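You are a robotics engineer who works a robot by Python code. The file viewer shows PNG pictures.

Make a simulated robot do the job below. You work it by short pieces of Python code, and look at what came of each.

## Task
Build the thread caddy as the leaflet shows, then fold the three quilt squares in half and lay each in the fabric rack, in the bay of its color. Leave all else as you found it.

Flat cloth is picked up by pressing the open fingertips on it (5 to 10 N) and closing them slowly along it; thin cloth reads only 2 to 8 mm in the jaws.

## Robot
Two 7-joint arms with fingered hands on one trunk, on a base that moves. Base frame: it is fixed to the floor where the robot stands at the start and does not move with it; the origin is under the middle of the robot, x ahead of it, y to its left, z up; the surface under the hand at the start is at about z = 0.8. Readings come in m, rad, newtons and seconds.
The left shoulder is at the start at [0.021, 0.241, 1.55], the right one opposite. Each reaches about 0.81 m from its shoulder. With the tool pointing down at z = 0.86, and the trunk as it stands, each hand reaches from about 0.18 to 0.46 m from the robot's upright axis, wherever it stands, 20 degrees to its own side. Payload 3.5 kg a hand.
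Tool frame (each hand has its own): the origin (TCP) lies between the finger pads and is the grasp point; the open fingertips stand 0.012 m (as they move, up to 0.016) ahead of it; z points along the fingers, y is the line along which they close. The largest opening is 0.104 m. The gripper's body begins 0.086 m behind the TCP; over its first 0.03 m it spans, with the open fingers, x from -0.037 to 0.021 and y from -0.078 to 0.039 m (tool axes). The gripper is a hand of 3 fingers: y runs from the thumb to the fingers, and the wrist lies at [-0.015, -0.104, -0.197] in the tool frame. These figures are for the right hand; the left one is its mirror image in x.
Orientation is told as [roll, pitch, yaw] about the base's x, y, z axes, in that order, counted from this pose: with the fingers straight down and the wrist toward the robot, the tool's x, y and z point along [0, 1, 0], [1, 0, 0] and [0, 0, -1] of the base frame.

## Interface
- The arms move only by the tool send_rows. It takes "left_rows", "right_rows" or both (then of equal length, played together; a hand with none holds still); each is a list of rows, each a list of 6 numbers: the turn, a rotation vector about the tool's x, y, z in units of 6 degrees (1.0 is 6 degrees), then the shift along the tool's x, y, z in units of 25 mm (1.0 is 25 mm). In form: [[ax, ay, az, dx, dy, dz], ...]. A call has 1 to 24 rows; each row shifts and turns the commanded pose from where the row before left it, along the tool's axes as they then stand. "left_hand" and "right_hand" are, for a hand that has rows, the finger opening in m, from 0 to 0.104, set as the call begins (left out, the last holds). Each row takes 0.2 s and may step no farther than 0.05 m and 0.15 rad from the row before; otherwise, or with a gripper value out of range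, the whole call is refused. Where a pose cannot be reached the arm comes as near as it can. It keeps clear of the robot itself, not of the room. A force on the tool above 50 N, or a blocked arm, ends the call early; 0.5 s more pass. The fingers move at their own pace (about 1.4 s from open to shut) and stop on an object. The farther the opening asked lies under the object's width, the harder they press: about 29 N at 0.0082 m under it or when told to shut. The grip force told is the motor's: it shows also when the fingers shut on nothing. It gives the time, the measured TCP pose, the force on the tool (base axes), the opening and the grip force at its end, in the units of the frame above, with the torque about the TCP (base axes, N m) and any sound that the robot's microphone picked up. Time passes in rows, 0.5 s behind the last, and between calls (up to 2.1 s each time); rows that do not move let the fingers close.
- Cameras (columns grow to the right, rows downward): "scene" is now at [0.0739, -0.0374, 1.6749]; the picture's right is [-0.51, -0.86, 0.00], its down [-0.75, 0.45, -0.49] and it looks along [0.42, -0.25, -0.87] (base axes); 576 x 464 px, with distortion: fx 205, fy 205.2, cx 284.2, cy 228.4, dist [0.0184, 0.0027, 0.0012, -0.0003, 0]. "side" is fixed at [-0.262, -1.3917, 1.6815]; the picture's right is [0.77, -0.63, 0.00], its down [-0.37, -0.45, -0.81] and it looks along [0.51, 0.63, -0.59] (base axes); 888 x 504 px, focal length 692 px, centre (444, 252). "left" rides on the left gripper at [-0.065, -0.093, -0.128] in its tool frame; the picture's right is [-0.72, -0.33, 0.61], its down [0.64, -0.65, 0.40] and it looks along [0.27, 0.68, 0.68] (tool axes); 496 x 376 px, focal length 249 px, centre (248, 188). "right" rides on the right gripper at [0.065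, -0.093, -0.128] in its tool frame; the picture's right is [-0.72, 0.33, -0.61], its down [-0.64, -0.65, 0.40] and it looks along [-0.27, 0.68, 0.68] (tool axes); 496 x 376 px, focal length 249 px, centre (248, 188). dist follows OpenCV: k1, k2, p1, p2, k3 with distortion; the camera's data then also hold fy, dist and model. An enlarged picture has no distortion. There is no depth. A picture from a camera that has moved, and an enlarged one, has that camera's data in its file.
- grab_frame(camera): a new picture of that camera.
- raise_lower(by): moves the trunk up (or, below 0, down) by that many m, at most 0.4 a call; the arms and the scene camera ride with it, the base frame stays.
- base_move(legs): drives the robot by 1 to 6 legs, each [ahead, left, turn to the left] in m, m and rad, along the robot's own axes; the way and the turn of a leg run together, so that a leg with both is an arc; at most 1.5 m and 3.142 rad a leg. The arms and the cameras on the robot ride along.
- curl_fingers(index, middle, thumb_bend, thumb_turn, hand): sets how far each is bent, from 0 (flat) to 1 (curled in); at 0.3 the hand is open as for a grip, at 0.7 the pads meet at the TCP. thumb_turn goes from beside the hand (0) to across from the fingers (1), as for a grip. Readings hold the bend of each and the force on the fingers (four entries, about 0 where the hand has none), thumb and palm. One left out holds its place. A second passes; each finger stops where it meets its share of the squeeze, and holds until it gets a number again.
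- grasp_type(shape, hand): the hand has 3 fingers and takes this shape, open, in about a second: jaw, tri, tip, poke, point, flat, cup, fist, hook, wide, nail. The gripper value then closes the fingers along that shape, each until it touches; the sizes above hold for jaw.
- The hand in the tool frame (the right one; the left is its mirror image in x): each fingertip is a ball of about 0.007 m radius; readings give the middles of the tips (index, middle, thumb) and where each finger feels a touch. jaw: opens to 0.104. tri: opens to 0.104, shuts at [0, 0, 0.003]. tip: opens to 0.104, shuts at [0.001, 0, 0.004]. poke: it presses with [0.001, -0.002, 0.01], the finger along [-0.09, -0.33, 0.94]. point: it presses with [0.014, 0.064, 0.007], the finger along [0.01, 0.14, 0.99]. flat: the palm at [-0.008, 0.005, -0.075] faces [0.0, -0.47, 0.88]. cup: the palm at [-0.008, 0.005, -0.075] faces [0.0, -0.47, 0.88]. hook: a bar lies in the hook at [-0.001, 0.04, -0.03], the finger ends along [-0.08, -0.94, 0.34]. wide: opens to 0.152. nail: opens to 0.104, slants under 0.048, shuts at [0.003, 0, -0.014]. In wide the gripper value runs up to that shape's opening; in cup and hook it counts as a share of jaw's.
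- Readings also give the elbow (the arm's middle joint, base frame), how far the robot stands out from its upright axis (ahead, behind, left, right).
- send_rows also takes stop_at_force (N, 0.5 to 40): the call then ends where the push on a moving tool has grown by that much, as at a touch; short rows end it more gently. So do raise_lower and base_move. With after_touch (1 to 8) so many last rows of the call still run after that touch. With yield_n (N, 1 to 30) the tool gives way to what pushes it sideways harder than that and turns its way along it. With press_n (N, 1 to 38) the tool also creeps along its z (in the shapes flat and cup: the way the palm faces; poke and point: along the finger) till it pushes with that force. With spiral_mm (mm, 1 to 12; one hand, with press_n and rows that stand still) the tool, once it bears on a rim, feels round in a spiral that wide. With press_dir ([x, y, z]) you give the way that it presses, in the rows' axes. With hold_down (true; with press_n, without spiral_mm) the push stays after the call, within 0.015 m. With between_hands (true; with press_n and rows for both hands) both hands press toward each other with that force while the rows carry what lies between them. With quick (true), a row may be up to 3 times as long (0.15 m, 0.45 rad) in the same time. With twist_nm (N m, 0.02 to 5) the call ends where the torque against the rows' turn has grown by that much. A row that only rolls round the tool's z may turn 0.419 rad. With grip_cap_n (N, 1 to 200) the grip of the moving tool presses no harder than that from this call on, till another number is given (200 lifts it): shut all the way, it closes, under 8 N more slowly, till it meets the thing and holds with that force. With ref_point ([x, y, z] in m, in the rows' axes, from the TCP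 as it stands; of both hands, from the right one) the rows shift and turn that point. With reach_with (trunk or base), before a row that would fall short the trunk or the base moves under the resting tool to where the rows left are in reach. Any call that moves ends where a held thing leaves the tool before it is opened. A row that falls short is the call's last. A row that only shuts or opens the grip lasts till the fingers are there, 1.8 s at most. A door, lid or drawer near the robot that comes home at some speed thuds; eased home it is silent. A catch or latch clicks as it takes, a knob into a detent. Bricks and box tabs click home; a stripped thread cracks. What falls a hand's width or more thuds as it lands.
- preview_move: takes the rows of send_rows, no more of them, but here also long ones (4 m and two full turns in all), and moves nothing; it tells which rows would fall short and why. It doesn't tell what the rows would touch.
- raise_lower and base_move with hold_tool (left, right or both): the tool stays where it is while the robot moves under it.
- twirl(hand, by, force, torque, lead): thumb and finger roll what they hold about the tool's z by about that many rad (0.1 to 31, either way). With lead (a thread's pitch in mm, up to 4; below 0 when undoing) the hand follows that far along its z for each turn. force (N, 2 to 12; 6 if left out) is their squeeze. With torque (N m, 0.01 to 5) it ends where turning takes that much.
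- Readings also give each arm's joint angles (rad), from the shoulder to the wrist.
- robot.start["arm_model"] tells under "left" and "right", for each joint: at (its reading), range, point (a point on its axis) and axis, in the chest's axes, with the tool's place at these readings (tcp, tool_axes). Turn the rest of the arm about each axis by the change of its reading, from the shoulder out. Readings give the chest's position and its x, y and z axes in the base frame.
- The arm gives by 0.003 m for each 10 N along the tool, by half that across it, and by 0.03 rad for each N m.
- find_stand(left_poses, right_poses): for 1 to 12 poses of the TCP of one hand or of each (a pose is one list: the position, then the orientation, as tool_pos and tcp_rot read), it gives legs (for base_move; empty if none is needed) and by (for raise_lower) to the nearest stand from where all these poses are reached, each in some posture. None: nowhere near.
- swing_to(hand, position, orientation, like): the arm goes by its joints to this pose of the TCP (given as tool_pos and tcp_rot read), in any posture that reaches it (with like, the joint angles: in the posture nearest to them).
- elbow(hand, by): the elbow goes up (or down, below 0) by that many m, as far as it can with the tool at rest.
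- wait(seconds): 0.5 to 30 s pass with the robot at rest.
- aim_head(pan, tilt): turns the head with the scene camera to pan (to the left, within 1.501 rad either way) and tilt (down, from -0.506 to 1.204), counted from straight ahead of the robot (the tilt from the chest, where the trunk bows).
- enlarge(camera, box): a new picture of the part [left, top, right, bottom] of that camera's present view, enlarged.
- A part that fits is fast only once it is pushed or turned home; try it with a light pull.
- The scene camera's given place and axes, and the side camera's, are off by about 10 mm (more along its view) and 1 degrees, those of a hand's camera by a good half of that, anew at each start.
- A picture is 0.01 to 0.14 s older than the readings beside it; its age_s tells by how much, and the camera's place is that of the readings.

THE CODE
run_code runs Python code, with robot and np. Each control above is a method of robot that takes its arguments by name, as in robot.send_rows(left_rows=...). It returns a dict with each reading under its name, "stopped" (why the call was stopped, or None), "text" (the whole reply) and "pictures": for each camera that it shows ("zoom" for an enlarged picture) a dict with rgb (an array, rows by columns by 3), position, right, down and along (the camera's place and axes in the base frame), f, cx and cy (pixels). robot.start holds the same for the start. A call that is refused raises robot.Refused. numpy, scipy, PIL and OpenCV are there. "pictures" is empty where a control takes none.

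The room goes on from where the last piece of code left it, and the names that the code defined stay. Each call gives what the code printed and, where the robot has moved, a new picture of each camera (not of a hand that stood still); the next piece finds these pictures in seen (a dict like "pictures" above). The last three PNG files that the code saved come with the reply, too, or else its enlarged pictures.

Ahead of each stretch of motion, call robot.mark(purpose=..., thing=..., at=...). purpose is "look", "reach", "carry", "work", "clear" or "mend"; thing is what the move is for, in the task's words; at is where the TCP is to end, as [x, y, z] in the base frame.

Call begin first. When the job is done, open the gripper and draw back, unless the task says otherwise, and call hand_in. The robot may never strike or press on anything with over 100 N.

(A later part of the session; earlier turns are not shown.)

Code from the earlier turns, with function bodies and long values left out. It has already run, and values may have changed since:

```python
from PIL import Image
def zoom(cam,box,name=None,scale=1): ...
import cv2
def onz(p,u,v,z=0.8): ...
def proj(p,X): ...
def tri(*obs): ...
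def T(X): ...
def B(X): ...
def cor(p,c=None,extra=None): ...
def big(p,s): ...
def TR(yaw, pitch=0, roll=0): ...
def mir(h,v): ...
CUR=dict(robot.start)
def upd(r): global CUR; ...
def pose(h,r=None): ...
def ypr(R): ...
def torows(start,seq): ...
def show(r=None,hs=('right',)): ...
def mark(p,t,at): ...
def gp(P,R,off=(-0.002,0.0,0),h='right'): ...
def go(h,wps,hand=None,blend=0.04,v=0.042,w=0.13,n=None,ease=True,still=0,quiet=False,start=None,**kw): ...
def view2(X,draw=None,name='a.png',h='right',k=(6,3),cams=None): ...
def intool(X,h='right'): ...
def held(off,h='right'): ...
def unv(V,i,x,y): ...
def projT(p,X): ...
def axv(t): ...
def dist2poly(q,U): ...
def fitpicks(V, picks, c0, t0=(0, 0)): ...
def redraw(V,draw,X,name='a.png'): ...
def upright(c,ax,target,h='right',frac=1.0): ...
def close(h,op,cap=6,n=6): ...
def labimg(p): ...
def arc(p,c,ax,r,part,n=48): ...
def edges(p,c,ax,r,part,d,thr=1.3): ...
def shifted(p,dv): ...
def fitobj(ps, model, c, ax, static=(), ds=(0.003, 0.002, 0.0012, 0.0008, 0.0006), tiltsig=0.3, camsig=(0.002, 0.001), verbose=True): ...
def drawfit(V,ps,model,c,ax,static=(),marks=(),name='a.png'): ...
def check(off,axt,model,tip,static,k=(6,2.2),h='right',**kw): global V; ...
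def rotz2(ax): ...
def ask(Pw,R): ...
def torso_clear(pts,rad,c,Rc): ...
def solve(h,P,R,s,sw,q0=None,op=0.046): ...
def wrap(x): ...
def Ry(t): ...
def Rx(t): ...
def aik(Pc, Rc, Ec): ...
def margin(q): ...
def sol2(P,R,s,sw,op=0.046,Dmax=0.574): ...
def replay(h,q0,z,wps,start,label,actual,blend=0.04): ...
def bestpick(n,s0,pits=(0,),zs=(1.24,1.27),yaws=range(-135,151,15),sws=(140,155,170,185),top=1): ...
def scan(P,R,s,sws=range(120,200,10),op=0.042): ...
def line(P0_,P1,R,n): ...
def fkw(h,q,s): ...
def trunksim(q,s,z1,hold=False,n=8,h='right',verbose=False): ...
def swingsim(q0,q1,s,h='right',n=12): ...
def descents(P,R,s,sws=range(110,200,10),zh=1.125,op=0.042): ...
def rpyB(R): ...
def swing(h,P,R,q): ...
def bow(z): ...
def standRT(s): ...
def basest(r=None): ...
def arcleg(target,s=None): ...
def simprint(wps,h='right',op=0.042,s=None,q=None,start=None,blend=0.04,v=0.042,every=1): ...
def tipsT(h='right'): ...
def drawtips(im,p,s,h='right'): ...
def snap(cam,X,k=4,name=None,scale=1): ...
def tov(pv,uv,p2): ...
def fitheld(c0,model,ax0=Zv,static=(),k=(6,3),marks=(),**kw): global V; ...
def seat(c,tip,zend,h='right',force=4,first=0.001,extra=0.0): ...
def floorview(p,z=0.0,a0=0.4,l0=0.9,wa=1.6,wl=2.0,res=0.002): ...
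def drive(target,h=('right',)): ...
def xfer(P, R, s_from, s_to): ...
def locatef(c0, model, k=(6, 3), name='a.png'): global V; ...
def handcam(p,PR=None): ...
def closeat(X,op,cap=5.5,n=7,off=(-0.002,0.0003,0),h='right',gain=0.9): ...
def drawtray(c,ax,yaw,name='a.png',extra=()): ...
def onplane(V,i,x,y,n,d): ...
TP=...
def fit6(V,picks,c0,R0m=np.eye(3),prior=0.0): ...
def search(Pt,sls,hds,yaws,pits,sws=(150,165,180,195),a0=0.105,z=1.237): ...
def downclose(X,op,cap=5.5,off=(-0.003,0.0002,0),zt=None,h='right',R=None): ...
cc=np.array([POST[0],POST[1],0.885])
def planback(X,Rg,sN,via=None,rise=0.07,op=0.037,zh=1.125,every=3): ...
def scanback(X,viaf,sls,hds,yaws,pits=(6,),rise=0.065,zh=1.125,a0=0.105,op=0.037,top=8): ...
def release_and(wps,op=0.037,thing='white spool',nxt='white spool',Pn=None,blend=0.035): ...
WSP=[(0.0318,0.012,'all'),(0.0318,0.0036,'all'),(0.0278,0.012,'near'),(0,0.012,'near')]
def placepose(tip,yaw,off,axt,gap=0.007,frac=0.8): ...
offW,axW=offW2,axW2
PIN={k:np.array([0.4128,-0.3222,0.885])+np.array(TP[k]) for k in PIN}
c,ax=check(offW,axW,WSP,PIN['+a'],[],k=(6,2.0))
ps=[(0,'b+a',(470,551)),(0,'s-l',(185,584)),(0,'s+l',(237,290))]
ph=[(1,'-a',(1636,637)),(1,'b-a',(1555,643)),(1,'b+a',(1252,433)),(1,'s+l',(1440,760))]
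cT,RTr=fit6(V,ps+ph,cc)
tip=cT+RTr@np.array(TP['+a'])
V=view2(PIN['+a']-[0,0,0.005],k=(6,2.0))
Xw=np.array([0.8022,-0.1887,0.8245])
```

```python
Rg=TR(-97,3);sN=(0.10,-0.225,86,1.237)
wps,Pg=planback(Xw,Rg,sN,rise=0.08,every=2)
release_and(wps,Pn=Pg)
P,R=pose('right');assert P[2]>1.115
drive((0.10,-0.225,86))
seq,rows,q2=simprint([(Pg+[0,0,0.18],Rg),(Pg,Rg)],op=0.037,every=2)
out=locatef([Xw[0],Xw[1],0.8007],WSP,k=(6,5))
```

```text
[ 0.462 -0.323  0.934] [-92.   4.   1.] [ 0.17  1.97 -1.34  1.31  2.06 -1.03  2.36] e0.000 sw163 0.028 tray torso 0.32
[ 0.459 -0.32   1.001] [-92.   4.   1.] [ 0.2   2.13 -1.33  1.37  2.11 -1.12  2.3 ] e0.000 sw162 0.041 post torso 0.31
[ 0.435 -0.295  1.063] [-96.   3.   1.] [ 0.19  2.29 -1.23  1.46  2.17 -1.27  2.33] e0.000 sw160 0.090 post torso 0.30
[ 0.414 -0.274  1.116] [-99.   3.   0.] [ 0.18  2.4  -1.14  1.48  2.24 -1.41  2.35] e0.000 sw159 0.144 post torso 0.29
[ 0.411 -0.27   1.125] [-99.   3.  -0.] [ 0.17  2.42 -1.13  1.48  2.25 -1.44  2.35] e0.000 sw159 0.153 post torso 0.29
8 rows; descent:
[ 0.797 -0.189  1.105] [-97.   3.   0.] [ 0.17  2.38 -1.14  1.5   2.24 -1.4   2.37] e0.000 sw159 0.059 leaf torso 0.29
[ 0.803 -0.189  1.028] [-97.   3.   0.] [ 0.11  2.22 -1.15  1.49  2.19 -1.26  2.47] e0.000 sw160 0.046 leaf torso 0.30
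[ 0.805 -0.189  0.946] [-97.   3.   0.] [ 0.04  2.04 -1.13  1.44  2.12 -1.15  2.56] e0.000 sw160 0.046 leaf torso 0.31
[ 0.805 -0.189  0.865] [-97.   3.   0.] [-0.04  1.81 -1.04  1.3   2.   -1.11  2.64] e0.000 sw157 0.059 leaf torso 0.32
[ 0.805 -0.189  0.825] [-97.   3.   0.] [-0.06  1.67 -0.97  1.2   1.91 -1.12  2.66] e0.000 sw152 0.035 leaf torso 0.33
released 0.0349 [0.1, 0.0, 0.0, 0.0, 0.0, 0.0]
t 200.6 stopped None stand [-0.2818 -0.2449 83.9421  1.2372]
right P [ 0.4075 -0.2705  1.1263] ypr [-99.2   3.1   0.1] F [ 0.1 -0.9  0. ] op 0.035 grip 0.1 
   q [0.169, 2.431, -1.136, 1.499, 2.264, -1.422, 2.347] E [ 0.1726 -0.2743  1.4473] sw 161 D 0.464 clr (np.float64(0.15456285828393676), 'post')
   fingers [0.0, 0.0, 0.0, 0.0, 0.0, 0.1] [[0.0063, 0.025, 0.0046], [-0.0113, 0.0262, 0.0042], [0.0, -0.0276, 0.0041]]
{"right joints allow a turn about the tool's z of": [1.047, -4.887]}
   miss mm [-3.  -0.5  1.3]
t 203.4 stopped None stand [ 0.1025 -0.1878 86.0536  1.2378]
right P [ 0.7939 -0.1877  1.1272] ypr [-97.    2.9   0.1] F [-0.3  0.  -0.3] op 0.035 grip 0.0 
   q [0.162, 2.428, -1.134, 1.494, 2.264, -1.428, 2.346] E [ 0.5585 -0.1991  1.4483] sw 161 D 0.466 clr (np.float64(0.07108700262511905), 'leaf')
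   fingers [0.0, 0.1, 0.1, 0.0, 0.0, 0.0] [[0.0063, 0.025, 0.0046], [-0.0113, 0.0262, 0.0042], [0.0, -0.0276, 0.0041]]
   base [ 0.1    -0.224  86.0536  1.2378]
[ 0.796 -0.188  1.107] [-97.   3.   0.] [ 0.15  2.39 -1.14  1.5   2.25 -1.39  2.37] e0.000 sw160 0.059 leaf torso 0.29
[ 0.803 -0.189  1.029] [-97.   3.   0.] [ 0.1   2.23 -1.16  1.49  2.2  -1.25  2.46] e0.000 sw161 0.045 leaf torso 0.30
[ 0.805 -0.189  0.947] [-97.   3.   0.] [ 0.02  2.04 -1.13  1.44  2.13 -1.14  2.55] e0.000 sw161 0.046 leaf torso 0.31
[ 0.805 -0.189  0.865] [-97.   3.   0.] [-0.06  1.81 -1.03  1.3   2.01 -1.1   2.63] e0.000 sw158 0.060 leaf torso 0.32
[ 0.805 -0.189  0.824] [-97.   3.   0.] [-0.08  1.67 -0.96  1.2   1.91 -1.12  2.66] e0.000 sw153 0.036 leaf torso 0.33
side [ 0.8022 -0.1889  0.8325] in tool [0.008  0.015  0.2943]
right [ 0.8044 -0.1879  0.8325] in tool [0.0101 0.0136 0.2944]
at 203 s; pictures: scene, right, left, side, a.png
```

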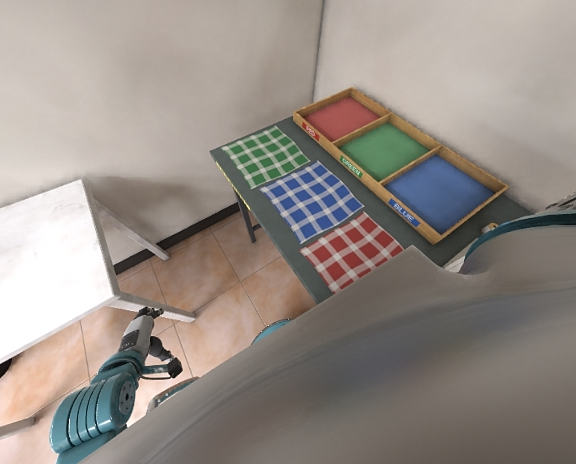

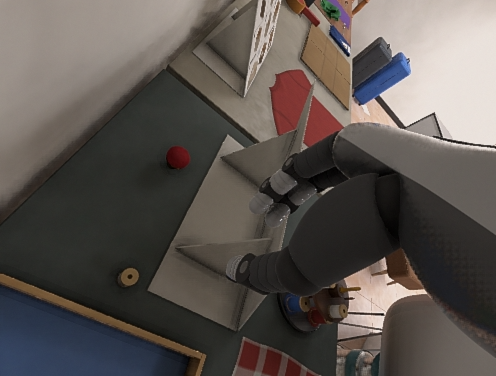

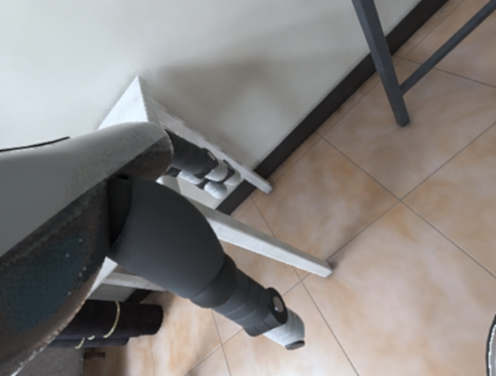

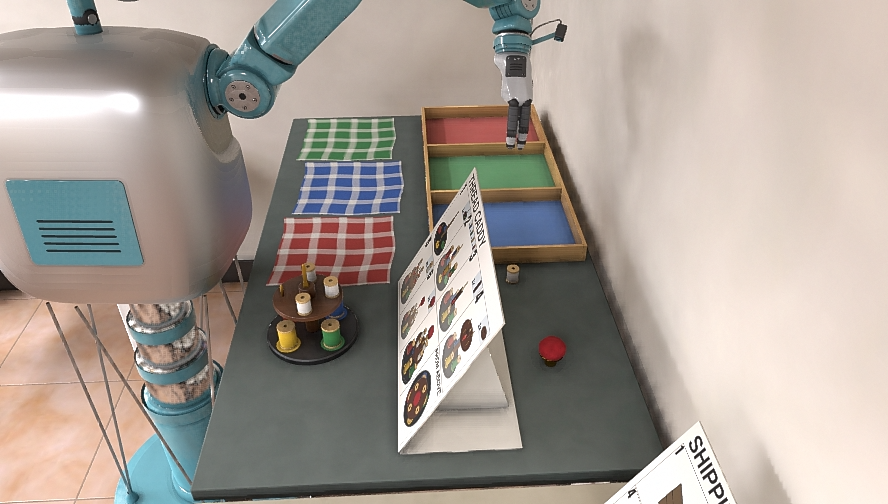

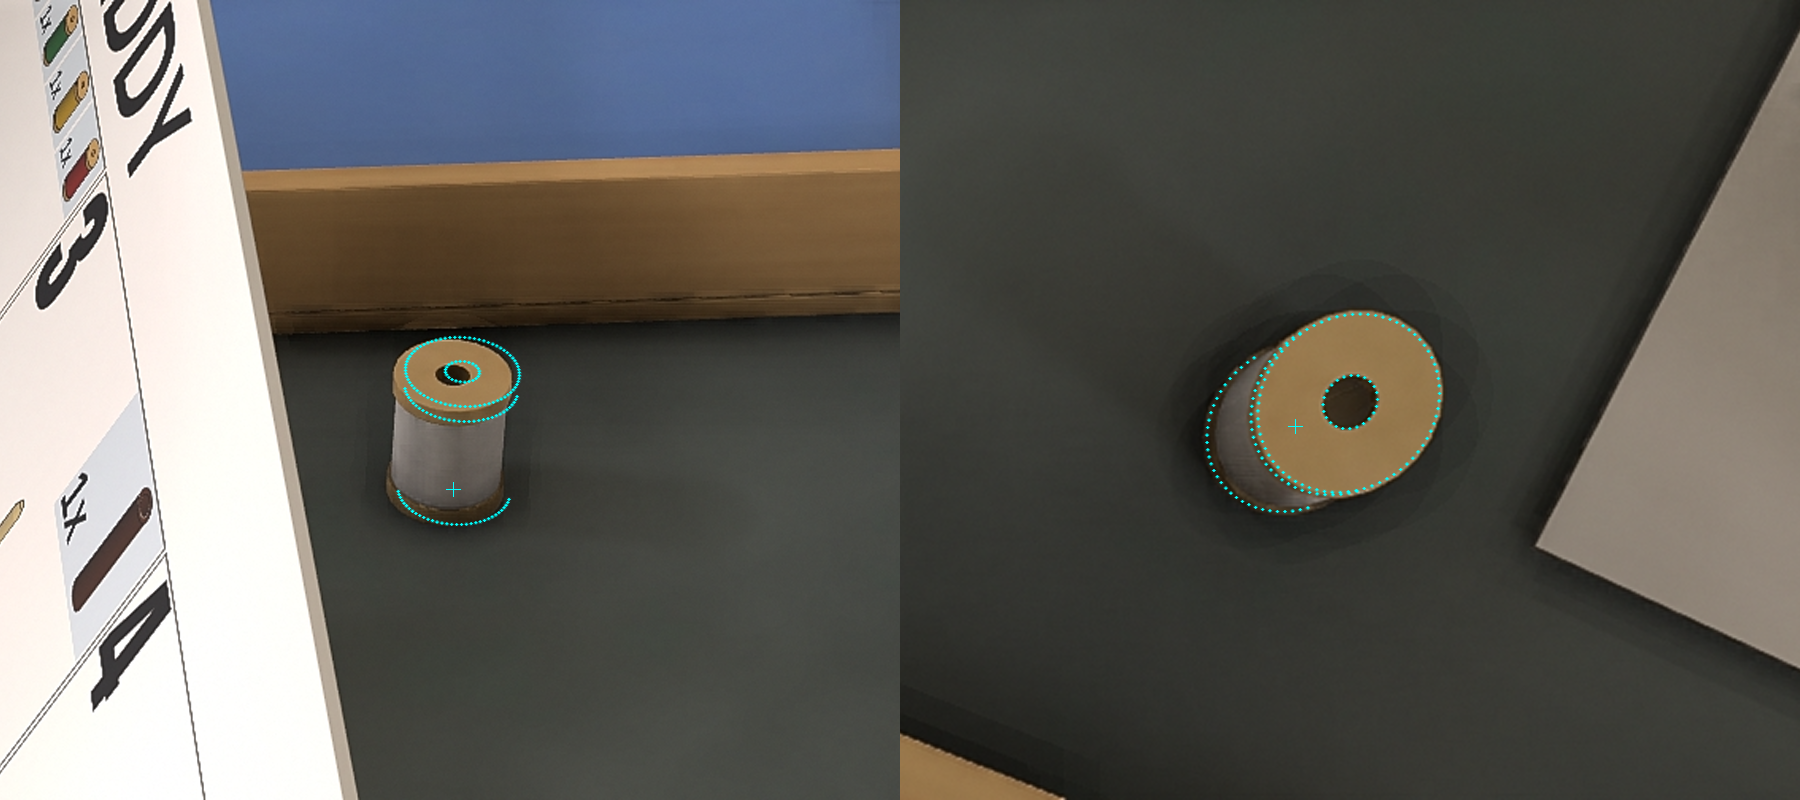

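```python
print([T(onz(V[1][0],*unv(V,1,*xy),0.84)) for xy in((902,735),(1065,798))],[T(onz(V[0][0],*unv(V,0,*xy),0.84)) for xy in((300,189),(800,171))])
Xw=np.array([0.8040,-0.1882,0.8255]);Pg=gp(Xw,Rg,(-0.003,0.0,0))
go('right',[(Pg+[0,0,0.18],Rg),(Pg,Rg)],v=0.038)
print(intool(Xw))
out=locatef([Xw[0],Xw[1],0.8007],WSP,k=(6,3))
```

```text
[array([ 0.8324, -0.1315,  0.84  ]), array([ 0.8115, -0.1317,  0.84  ])] [array([ 0.7763, -0.131 ,  0.84  ]), array([ 0.8859, -0.1306,  0.84  ])]
t 206.1 stopped None stand [ 0.1023 -0.1878 86.0536  1.2378]
right P [ 0.806  -0.1902  0.8247] ypr [-97.    2.9   0.1] F [-0.4 -0.   1.3] op 0.035 grip 0.0 
   q [-0.035, 1.672, -1.005, 1.203, 1.909, -1.119, 2.662] E [ 0.6439 -0.1905  1.2376] sw 152 D 0.512 clr (np.float64(0.017824299115640492), 'rack')
   fingers [0.0, 0.0, 0.0, 0.0, 0.1, 0.0] [[0.0063, 0.025, 0.0046], [-0.0113, 0.0262, 0.0042], [0.0, -0.0276, 0.0041]]
{"right joints allow a turn about the tool's z of": [0.873, -2.269]}
   miss mm [-1.  -1.6 -0.8]
[-0.0022 -0.0017 -0.0007]
side [ 0.803  -0.1893  0.8325] in tool [-0.0031 -0.0009 -0.0078]
right [ 0.8042 -0.1883  0.8325] in tool [-0.002  -0.002  -0.0077]
at 206 s; pictures: scene, right, side, a.png
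```

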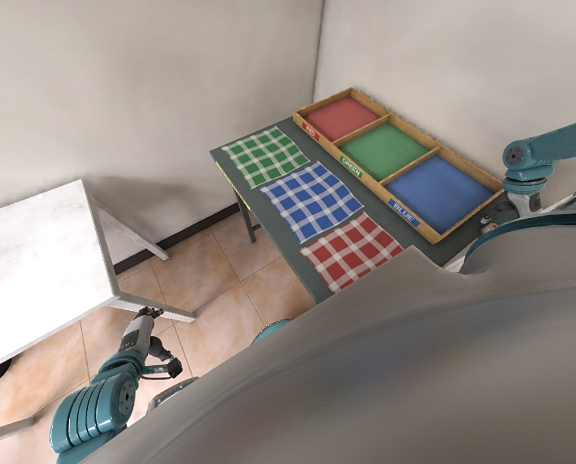

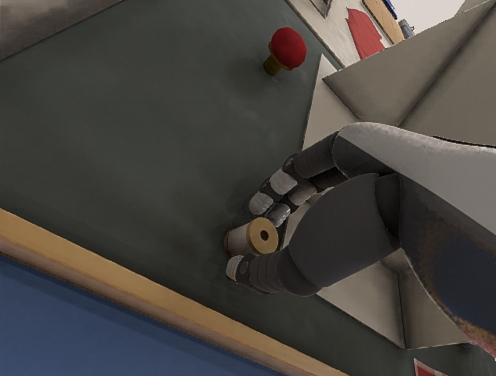

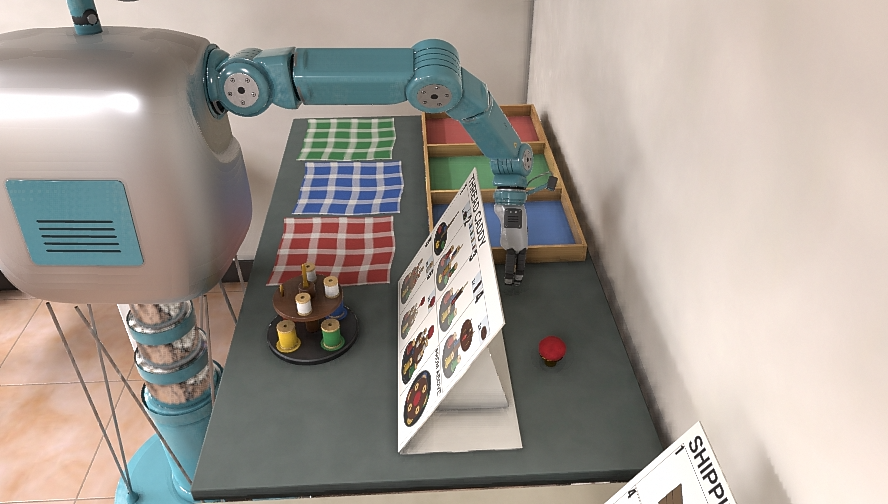

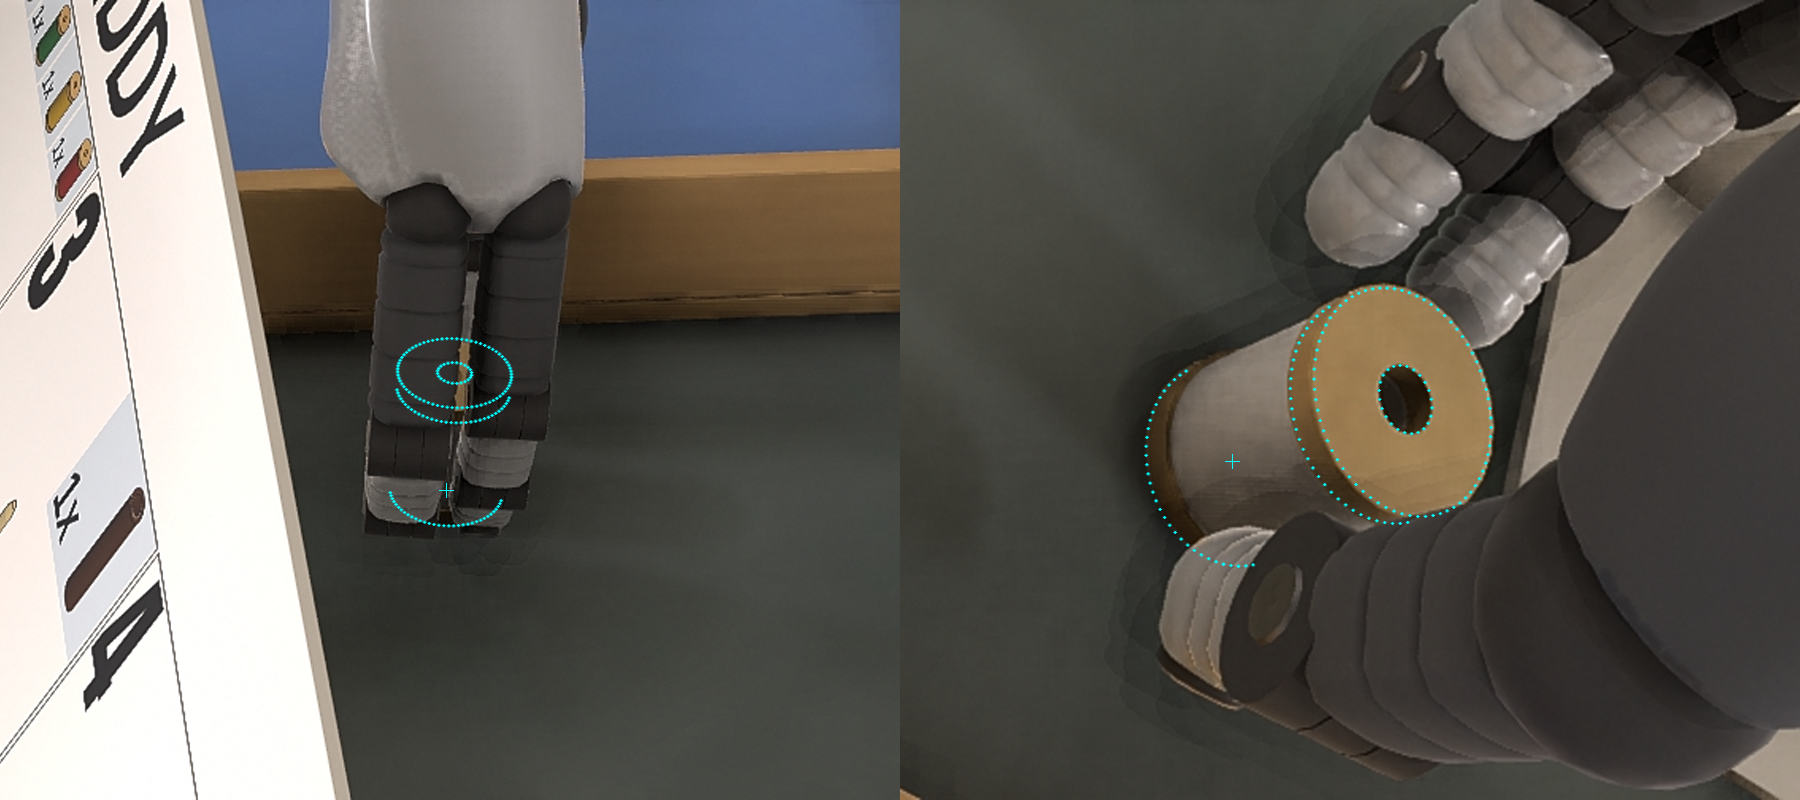

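```python
P,R=pose('right')
rows=torows((P,R),[(P+[0.0006,0.0008,0.0003],R)])+[[0.]*6]*6
r=upd(robot.send_rows(right_rows=rows,right_hand=0.0145,grip_cap_n=5.5));show(r)
```

```text
t 207.6 stopped None stand [ 0.1023 -0.1879 86.0536  1.2379]
right P [ 0.8051 -0.1889  0.826 ] ypr [-97.    2.9   0.1] F [ 0.5  0.3 -0.5] op 0.0168 grip 5.8 
   q [-0.033, 1.672, -1.0, 1.203, 1.904, -1.126, 2.663] E [ 0.6439 -0.1905  1.2376] sw 152 D 0.511 clr (np.float64(0.025453675730733066), 'rack')
   fingers [3.1, 1.4, 0.0, 0.1, 4.7, 0.0] [[0.0052, 0.0147, 0.0036], [-0.0109, 0.0141, 0.0036], [-0.0002, -0.0188, 0.0028]]
{'left_mean force': [0.03, -0.07, -0.17], 'right_mean force': [0.26, -0.38, 0.27], 'right_touch': [[0.0032, 0.01, 0.0037], [-0.0073, 0.009, 0.0035], [-0.0003, -0.0129, 0.0033]], "right joints allow a turn about the tool's z of": [0.873, -2.269]}
at 208 s; pictures: scene, right, side
```

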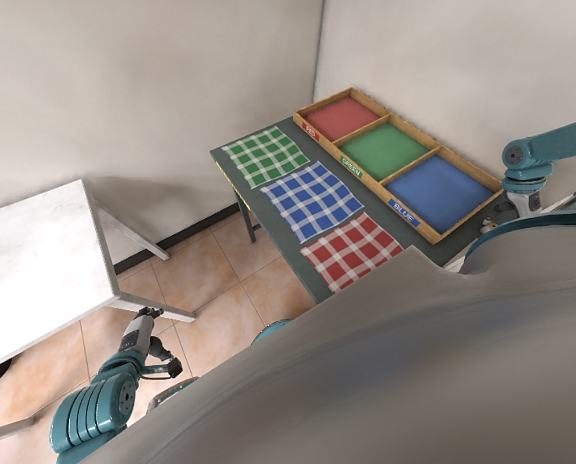

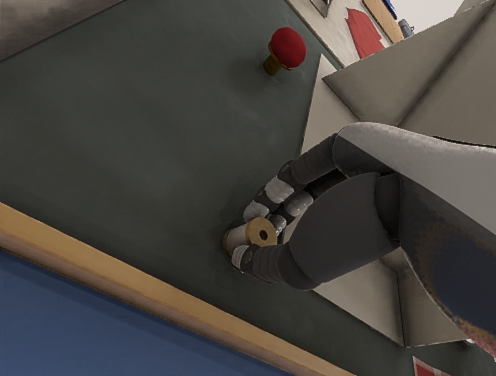

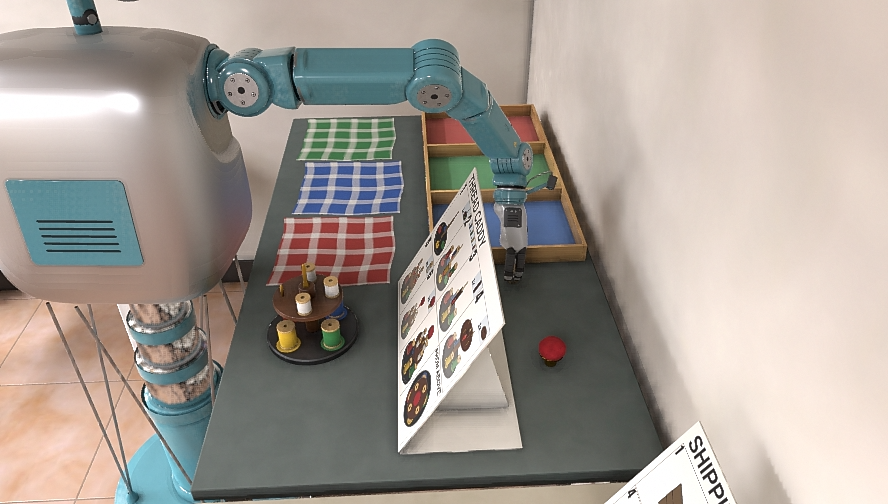

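```python
P,R=pose('right')
mark('carry','white spool',PIN['-a'])
go('right',[(P+[0,0,0.06],R),([0.805,-0.189,1.13],R)],v=0.04,quiet=True)
print(pose('right')[0],CUR['right_finger forces'])
assert CUR['right_finger forces'][4]>1.5 and pose('right')[0][2]>1.12
drive((-0.32,-0.32,82))
offW=np.array([-0.0025,-0.002,0.0255]);axW=np.array([0,-0.03,-1.]);axW/=np.linalg.norm(axW)
c,ax,offW2,axW2=fitheld(held(offW),WSP,ax0=pose('right')[1]@axW)
print(offW2,axW2)
```

```text
[ 0.8042 -0.1877  1.1282] [3.7, 2.9, 0.0, 0.0, 4.4, 0.0]
t 213.0 stopped None stand [-0.3135 -0.2844 82.0021  1.2371]
right P [ 0.3868 -0.3343  1.1288] ypr [-101.1    2.8    0. ] F [-0.2  0.6  0.2] op 0.0196 grip 5.6 
   q [0.161, 2.396, -1.127, 1.429, 2.253, -1.454, 2.32] E [ 0.1516 -0.329   1.4424] sw 160 D 0.477 clr (np.float64(0.1585901003226682), 'post')
   fingers [3.8, 3.0, 0.0, 0.1, 4.6, 0.0] [[0.0056, 0.0148, 0.0041], [-0.0112, 0.0137, 0.0035], [-0.0001, -0.018, 0.0027]]
{'right_touch': [[0.0026, 0.0113, 0.0042], [-0.007, 0.0105, 0.0031], [0.0012, -0.0129, 0.002]]}
   base [-0.3186 -0.3203 82.0021  1.2371]
inliers [(39, 55), (0, 0), (98, 103), (0, 0)] dv [ 0.0001  0.      0.      0.     -0.     -0.     -0.0007  0.0005 -0.0009 -0.0005  0.0004  0.0014]
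foot [ 0.3847 -0.3318  1.1045] tilt [ 3.3 -1.8] in tool [-0.0026 -0.0008  0.0243]
[-0.0026 -0.0008  0.0243] [ 0.063  -0.0291 -0.9976]
at 213 s; pictures: scene, right, left, side, a.png
```

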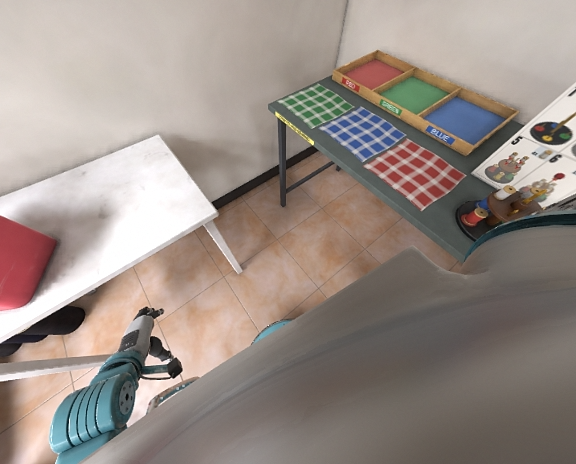

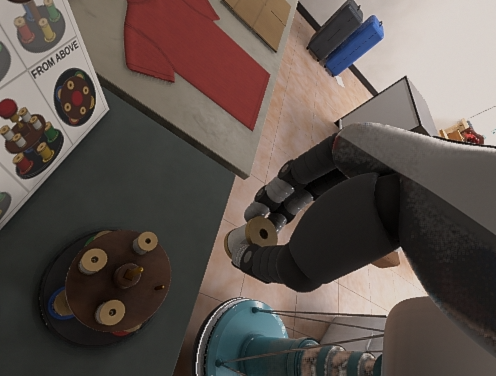

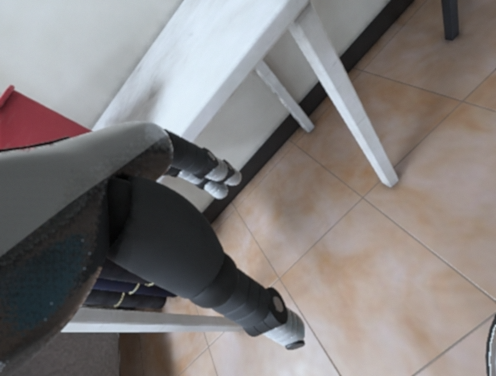

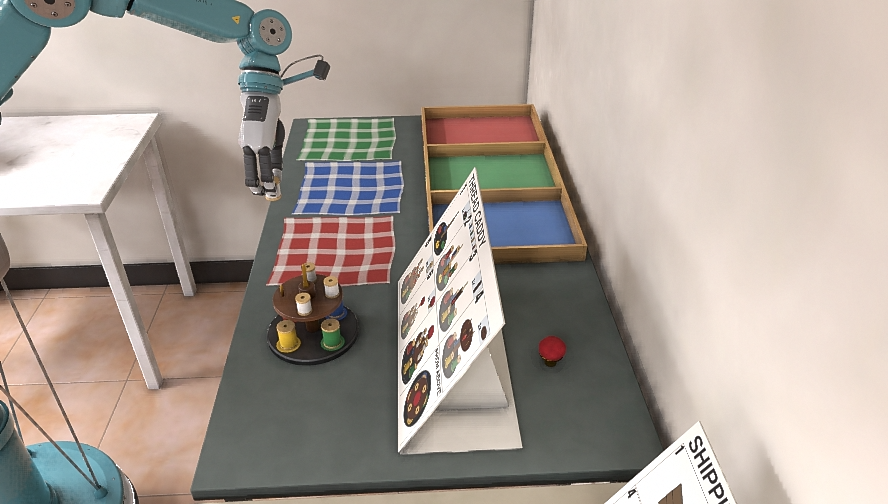

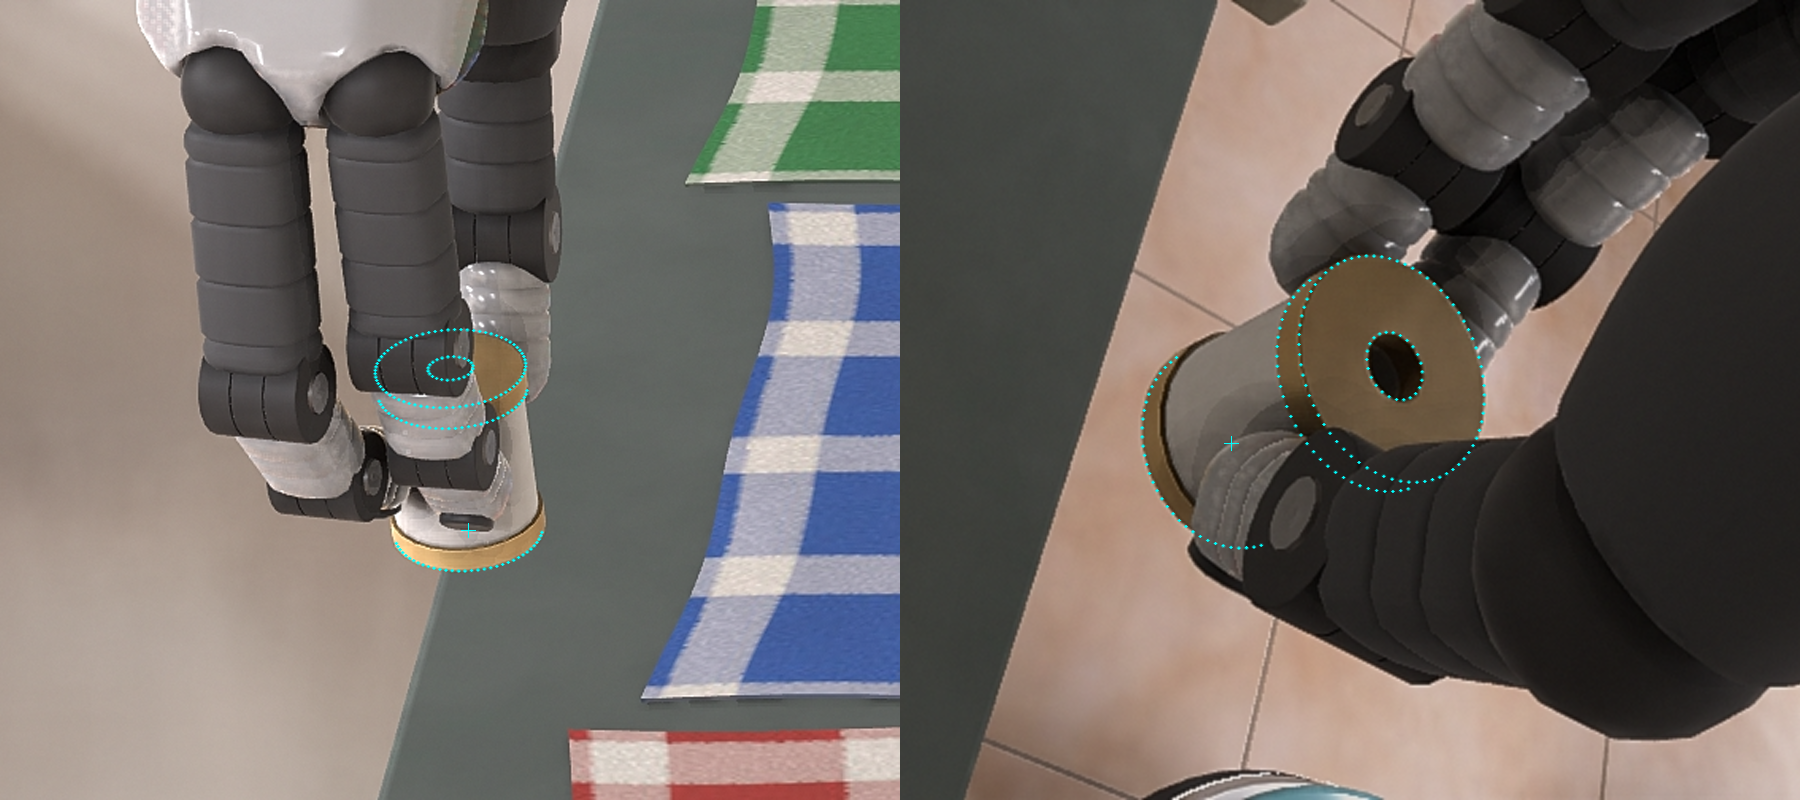

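```python
offW,axW=offW2,axW2
PIN['-a']=np.array([0.3692,-0.3232,0.9185])
Pp,Rp=placepose(PIN['-a'],-91,offW,axW);print(Pp,ypr(Rp))
wps=[(Pp+[0,0,0.06],Rp),(Pp,Rp)]
seq,rows,q=simprint(wps+[(Pp-[0,0,0.033],Rp)],op=0.02,v=0.036,blend=0.025,every=2)
go('right',wps,v=0.036,blend=0.025)
c,ax=check(offW,axW,WSP,PIN['-a'],[],k=(6,2.0))
```

```text
[ 0.3705 -0.3246  0.9499] [-90.9663   1.3341   2.8918]
[ 0.385 -0.333  1.112] [-100.    3.    0.] [ 0.16  2.39 -1.13  1.48  2.23 -1.4   2.35] e0.000 sw159 0.143 post torso 0.29
[ 0.376 -0.328  1.05 ] [-94.   2.   2.] [ 0.11  2.33 -1.14  1.63  2.13 -1.2   2.47] e0.000 sw161 0.083 post torso 0.29
[ 0.371 -0.325  0.984] [-91.   1.   3.] [ 0.02  2.21 -1.12  1.68  2.01 -1.05  2.6 ] e0.000 sw163 0.032 post torso 0.30
[ 0.371 -0.325  0.927] [-91.   1.   3.] [-0.06  2.07 -1.07  1.63  1.93 -1.    2.69] e0.000 sw163 0.022 tray torso 0.31
[ 0.371 -0.325  0.917] [-91.   1.   3.] [-0.07  2.04 -1.06  1.61  1.92 -0.99  2.71] e0.000 sw163 0.012 tray torso 0.31
t 214.9 stopped None stand [-0.3137 -0.2844 82.0021  1.2371]
right P [ 0.3706 -0.3254  0.9494] ypr [-91.    1.3   2.6] F [-0.3  0.6 -0.7] op 0.0196 grip 5.4 
   q [0.005, 2.121, -1.103, 1.651, 1.953, -1.031, 2.66] E [ 0.2008 -0.3109  1.3683] sw 162 D 0.436 clr (np.float64(0.026684345163180724), 'post')
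   fingers [3.8, 3.0, 0.0, 0.0, 4.7, 0.1] [[0.0056, 0.0148, 0.0041], [-0.0112, 0.0137, 0.0035], [-0.0001, -0.018, 0.0027]]
{'right_touch': [[0.0027, 0.011, 0.0038], [-0.007, 0.0096, 0.0034], [0.0011, -0.0118, 0.0024]], "right joints allow a turn about the tool's z of": [1.222, -6.283]}
   miss mm [ 0.1 -0.8 -0.5]
inliers [(38, 60), (0, 0), (94, 99), (0, 0)] dv [ 0.      0.0001  0.      0.     -0.     -0.     -0.0007 -0.0009  0.0004  0.0006  0.0007  0.0013]
foot - tip mm [-0.6 -0.9  6.5] tilt deg [ 0.1 -0.1]  (by readings [-0.1 -0.8  6.5] )
at 215 s; pictures: scene, right, side, a.png
```

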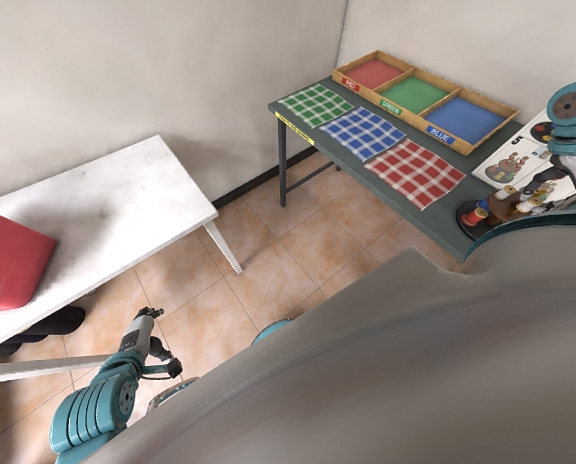

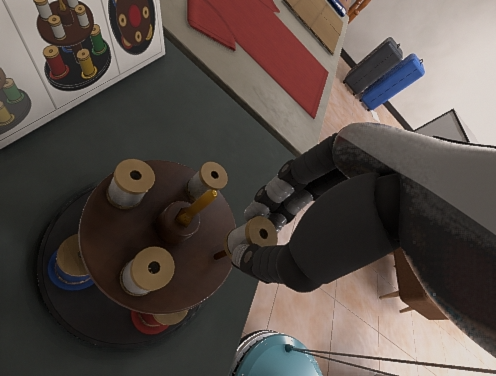

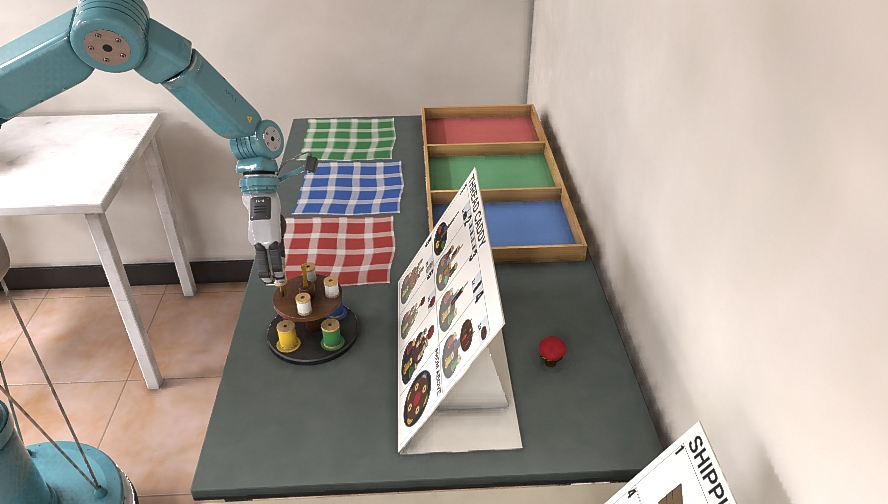

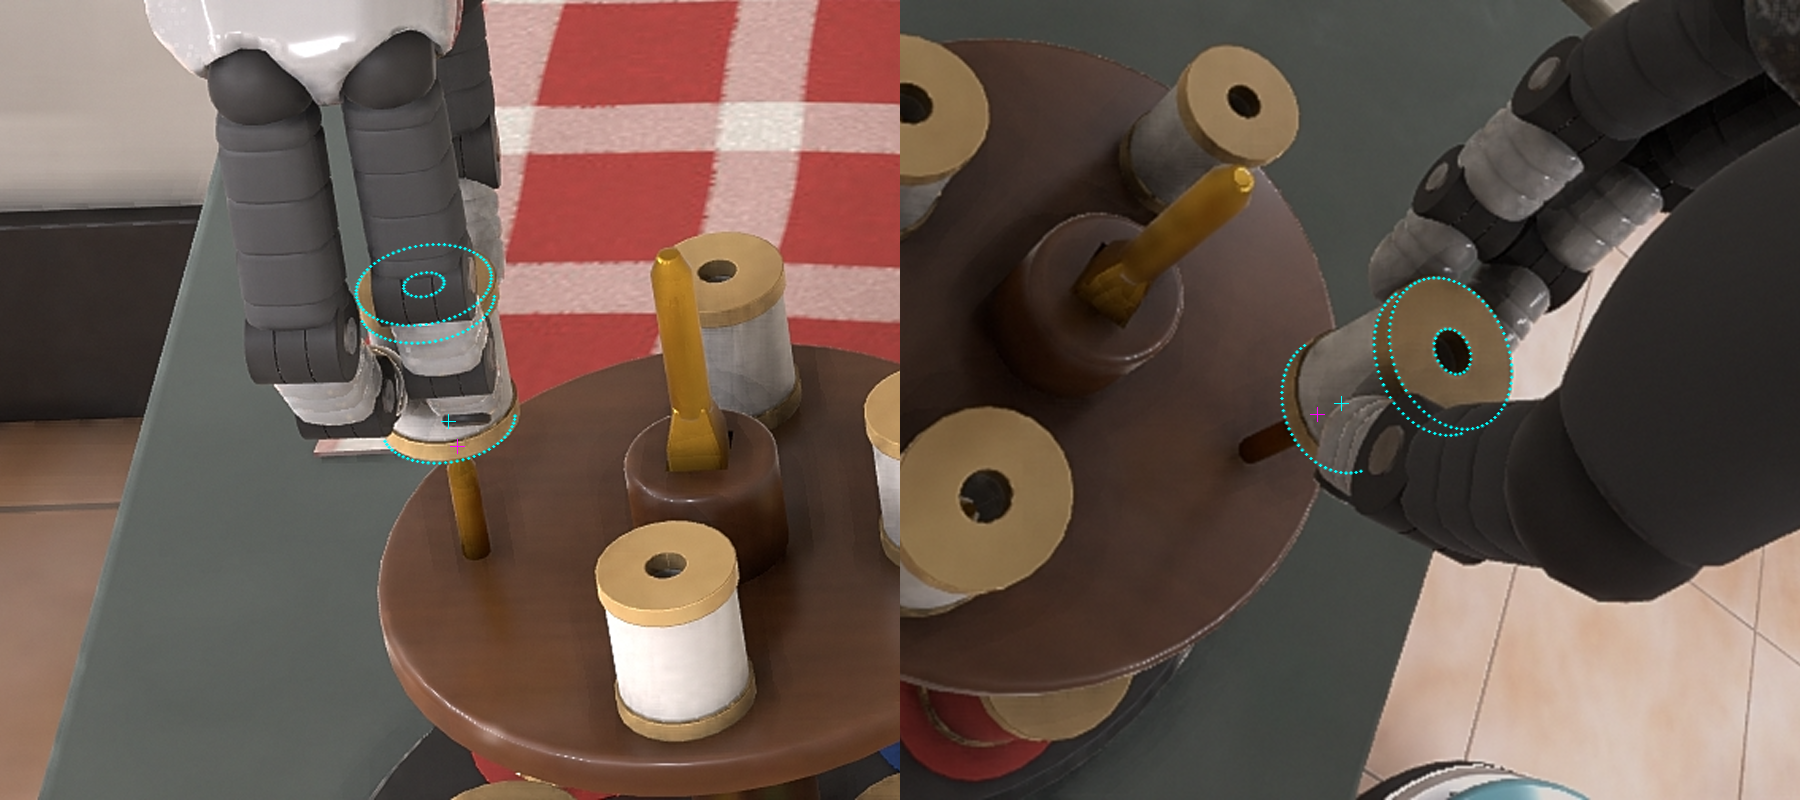

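```python
print('pin foot',T(tri((V[0][0],*unv(V,0,476,550)),(V[1][0],*unv(V,1,1251,452)))[0]),'hand only',T(onz(V[1][0],*unv(V,1,1251,452),0.893)),'side only',T(onz(V[0][0],*unv(V,0,476,550),0.893)))
print('post tip',T(tri((V[0][0],*unv(V,0,667,254)),(V[1][0],*unv(V,1,1243,180)))[0]))
ps=[(0,'b-a',(476,550)),(0,'s-l',(666,565)),(0,'s+l',(717,271))]
ph=[(1,'b-a',(1251,452)),(1,'s+l',(986,496)),(1,'s-l',(1243,101))]
cT,RTr=fit6(V,ps+ph,cc);tip=cT+RTr@np.array(TP['-a']);print(tip,c,held(offW))
```

```text
pin foot [ 0.3689 -0.3226  0.893 ] hand only [ 0.3689 -0.3226  0.893 ] side only [ 0.369  -0.3226  0.893 ]
post tip [ 0.4126 -0.3228  0.9607]
res [-0.3  0.5  0.1  0.5  0.1 -0.7  0.1  0.  -0.5  0.4  0.4 -0.4 -0.   0.  -0. ]
  foot [ 0.4125 -0.3228  0.8841] tilt [ 0.6 -0.2] yaw 0.0 in tool [ 0.0389 -0.0019  0.0672] hub@grip [ 0.04   -0.0023  0.0472]
[ 0.3689 -0.3229  0.9181] [ 0.3686 -0.3241  0.925 ] [ 0.3691 -0.324   0.925 ]
at 215 s; pictures: none, as the robot has not moved
```

```python
seat(c,np.array([0.3688,-0.3229,0.9185]),0.8925,force=3)
V=view2(PIN['-a']-[0,0,0.005],k=(6,2.0))
print(held(offW))
```

```text
t 216.8 stopped None stand [-0.3137 -0.2844 82.0021  1.2371]
right P [ 0.3691 -0.3241  0.9176] ypr [-91.2   1.3   2.6] F [-0.5 -0.6  0.4] op 0.0196 grip 5.1 
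   q [-0.038, 2.032, -1.066, 1.611, 1.902, -1.018, 2.714] E [ 0.2104 -0.3084  1.3425] sw 161 D 0.443 clr (np.float64(0.012730463570991838), 'tray')
   fingers [3.8, 3.0, 0.0, 0.1, 4.6, 0.1] [[0.0056, 0.0148, 0.0041], [-0.0112, 0.0137, 0.0035], [-0.0001, -0.018, 0.0027]]
{'right_touch': [[0.0032, 0.0109, 0.0044], [-0.0063, 0.0099, 0.0034], [0.0008, -0.0123, 0.0017]], "right joints allow a turn about the tool's z of": [1.222, -2.269]}
   short by mm 0.7
[ 0.3677 -0.3227  0.8932]
at 217 s; pictures: scene, right, side, a.png
```

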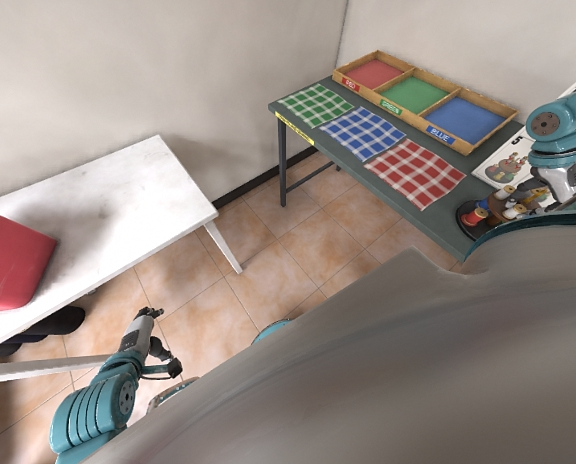

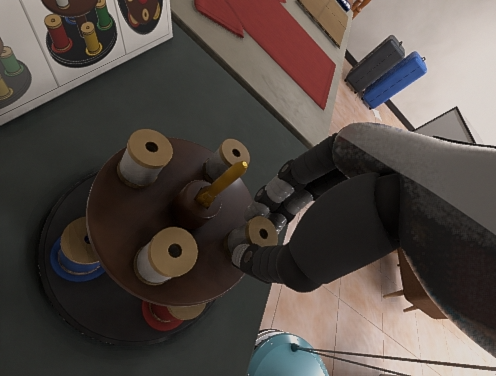

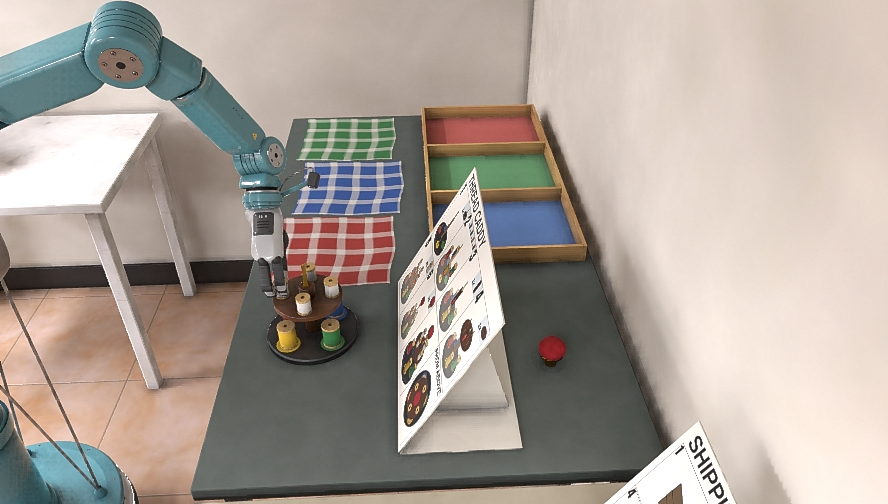

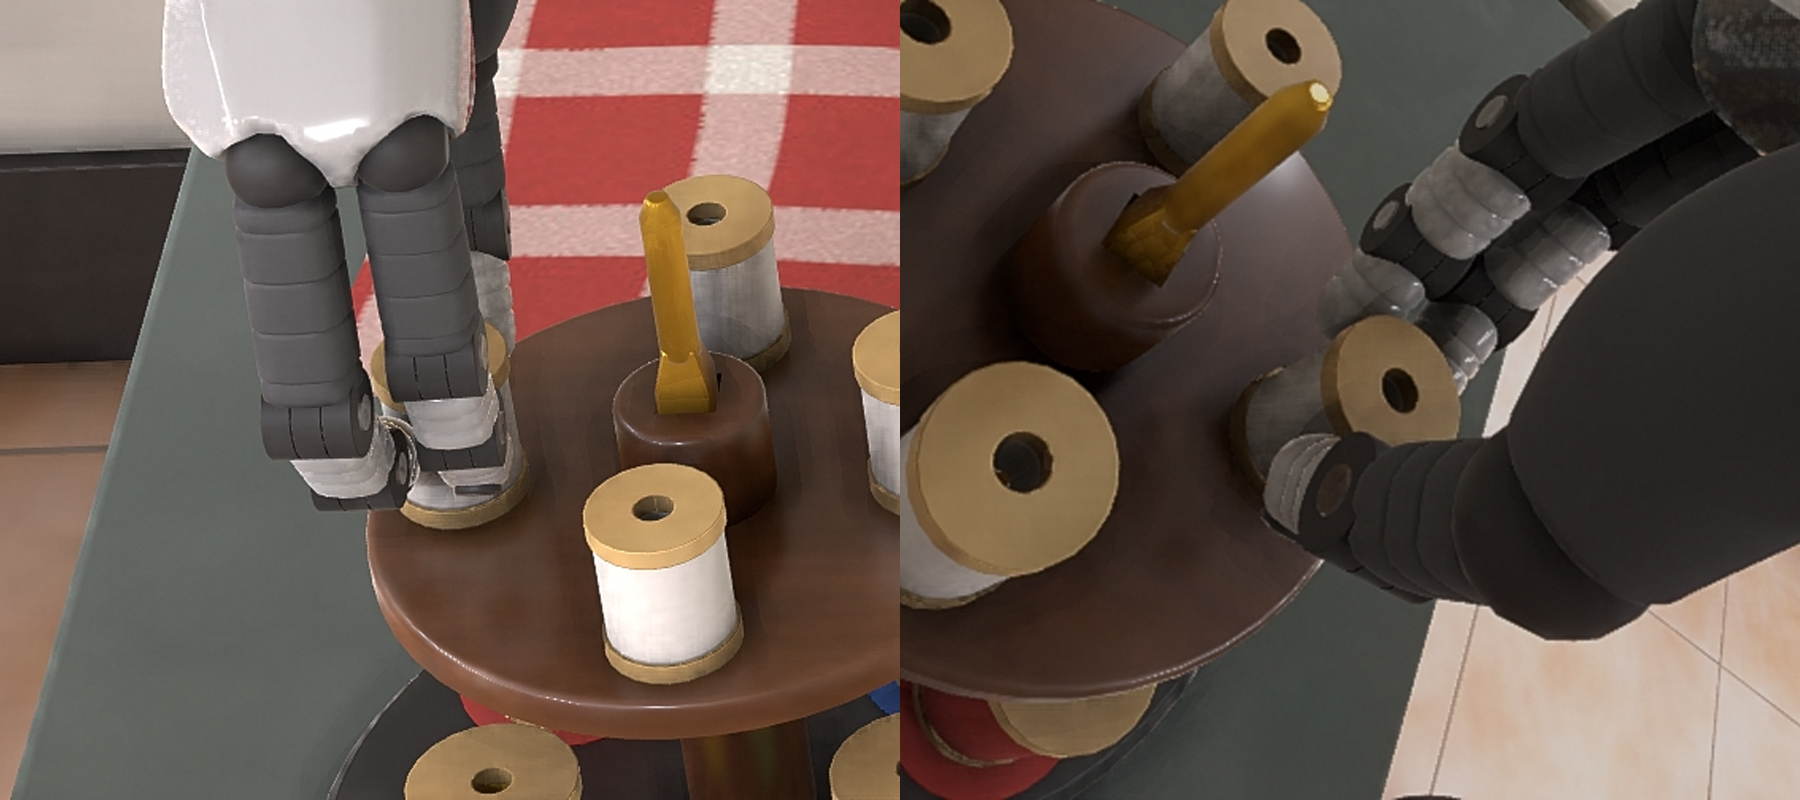

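```python
pc=cor(snap('side',[0.8385,-0.4225,0.828],6));s_=2.0
u=proj(pc,B([0.8385,-0.4225,0.828]));u0,v0=int(u[0]-200),int(u[1]-200)
im=cv2.resize(pc['rgb'][v0:v0+400,u0:u0+400],None,fx=s_,fy=s_,interpolation=cv2.INTER_CUBIC)
im=(255*(im/255.)**0.7).astype(np.uint8)
pl=zoom('right',[20,0,180,120]);im2=big(pl,800/pl['rgb'].shape[0])
Image.fromarray(np.hstack([im,im2[:800]])).save('a.png');print(u0,v0,pc['f'])
```

```text
247 52 4154.2
at 217 s; pictures: a.png
```

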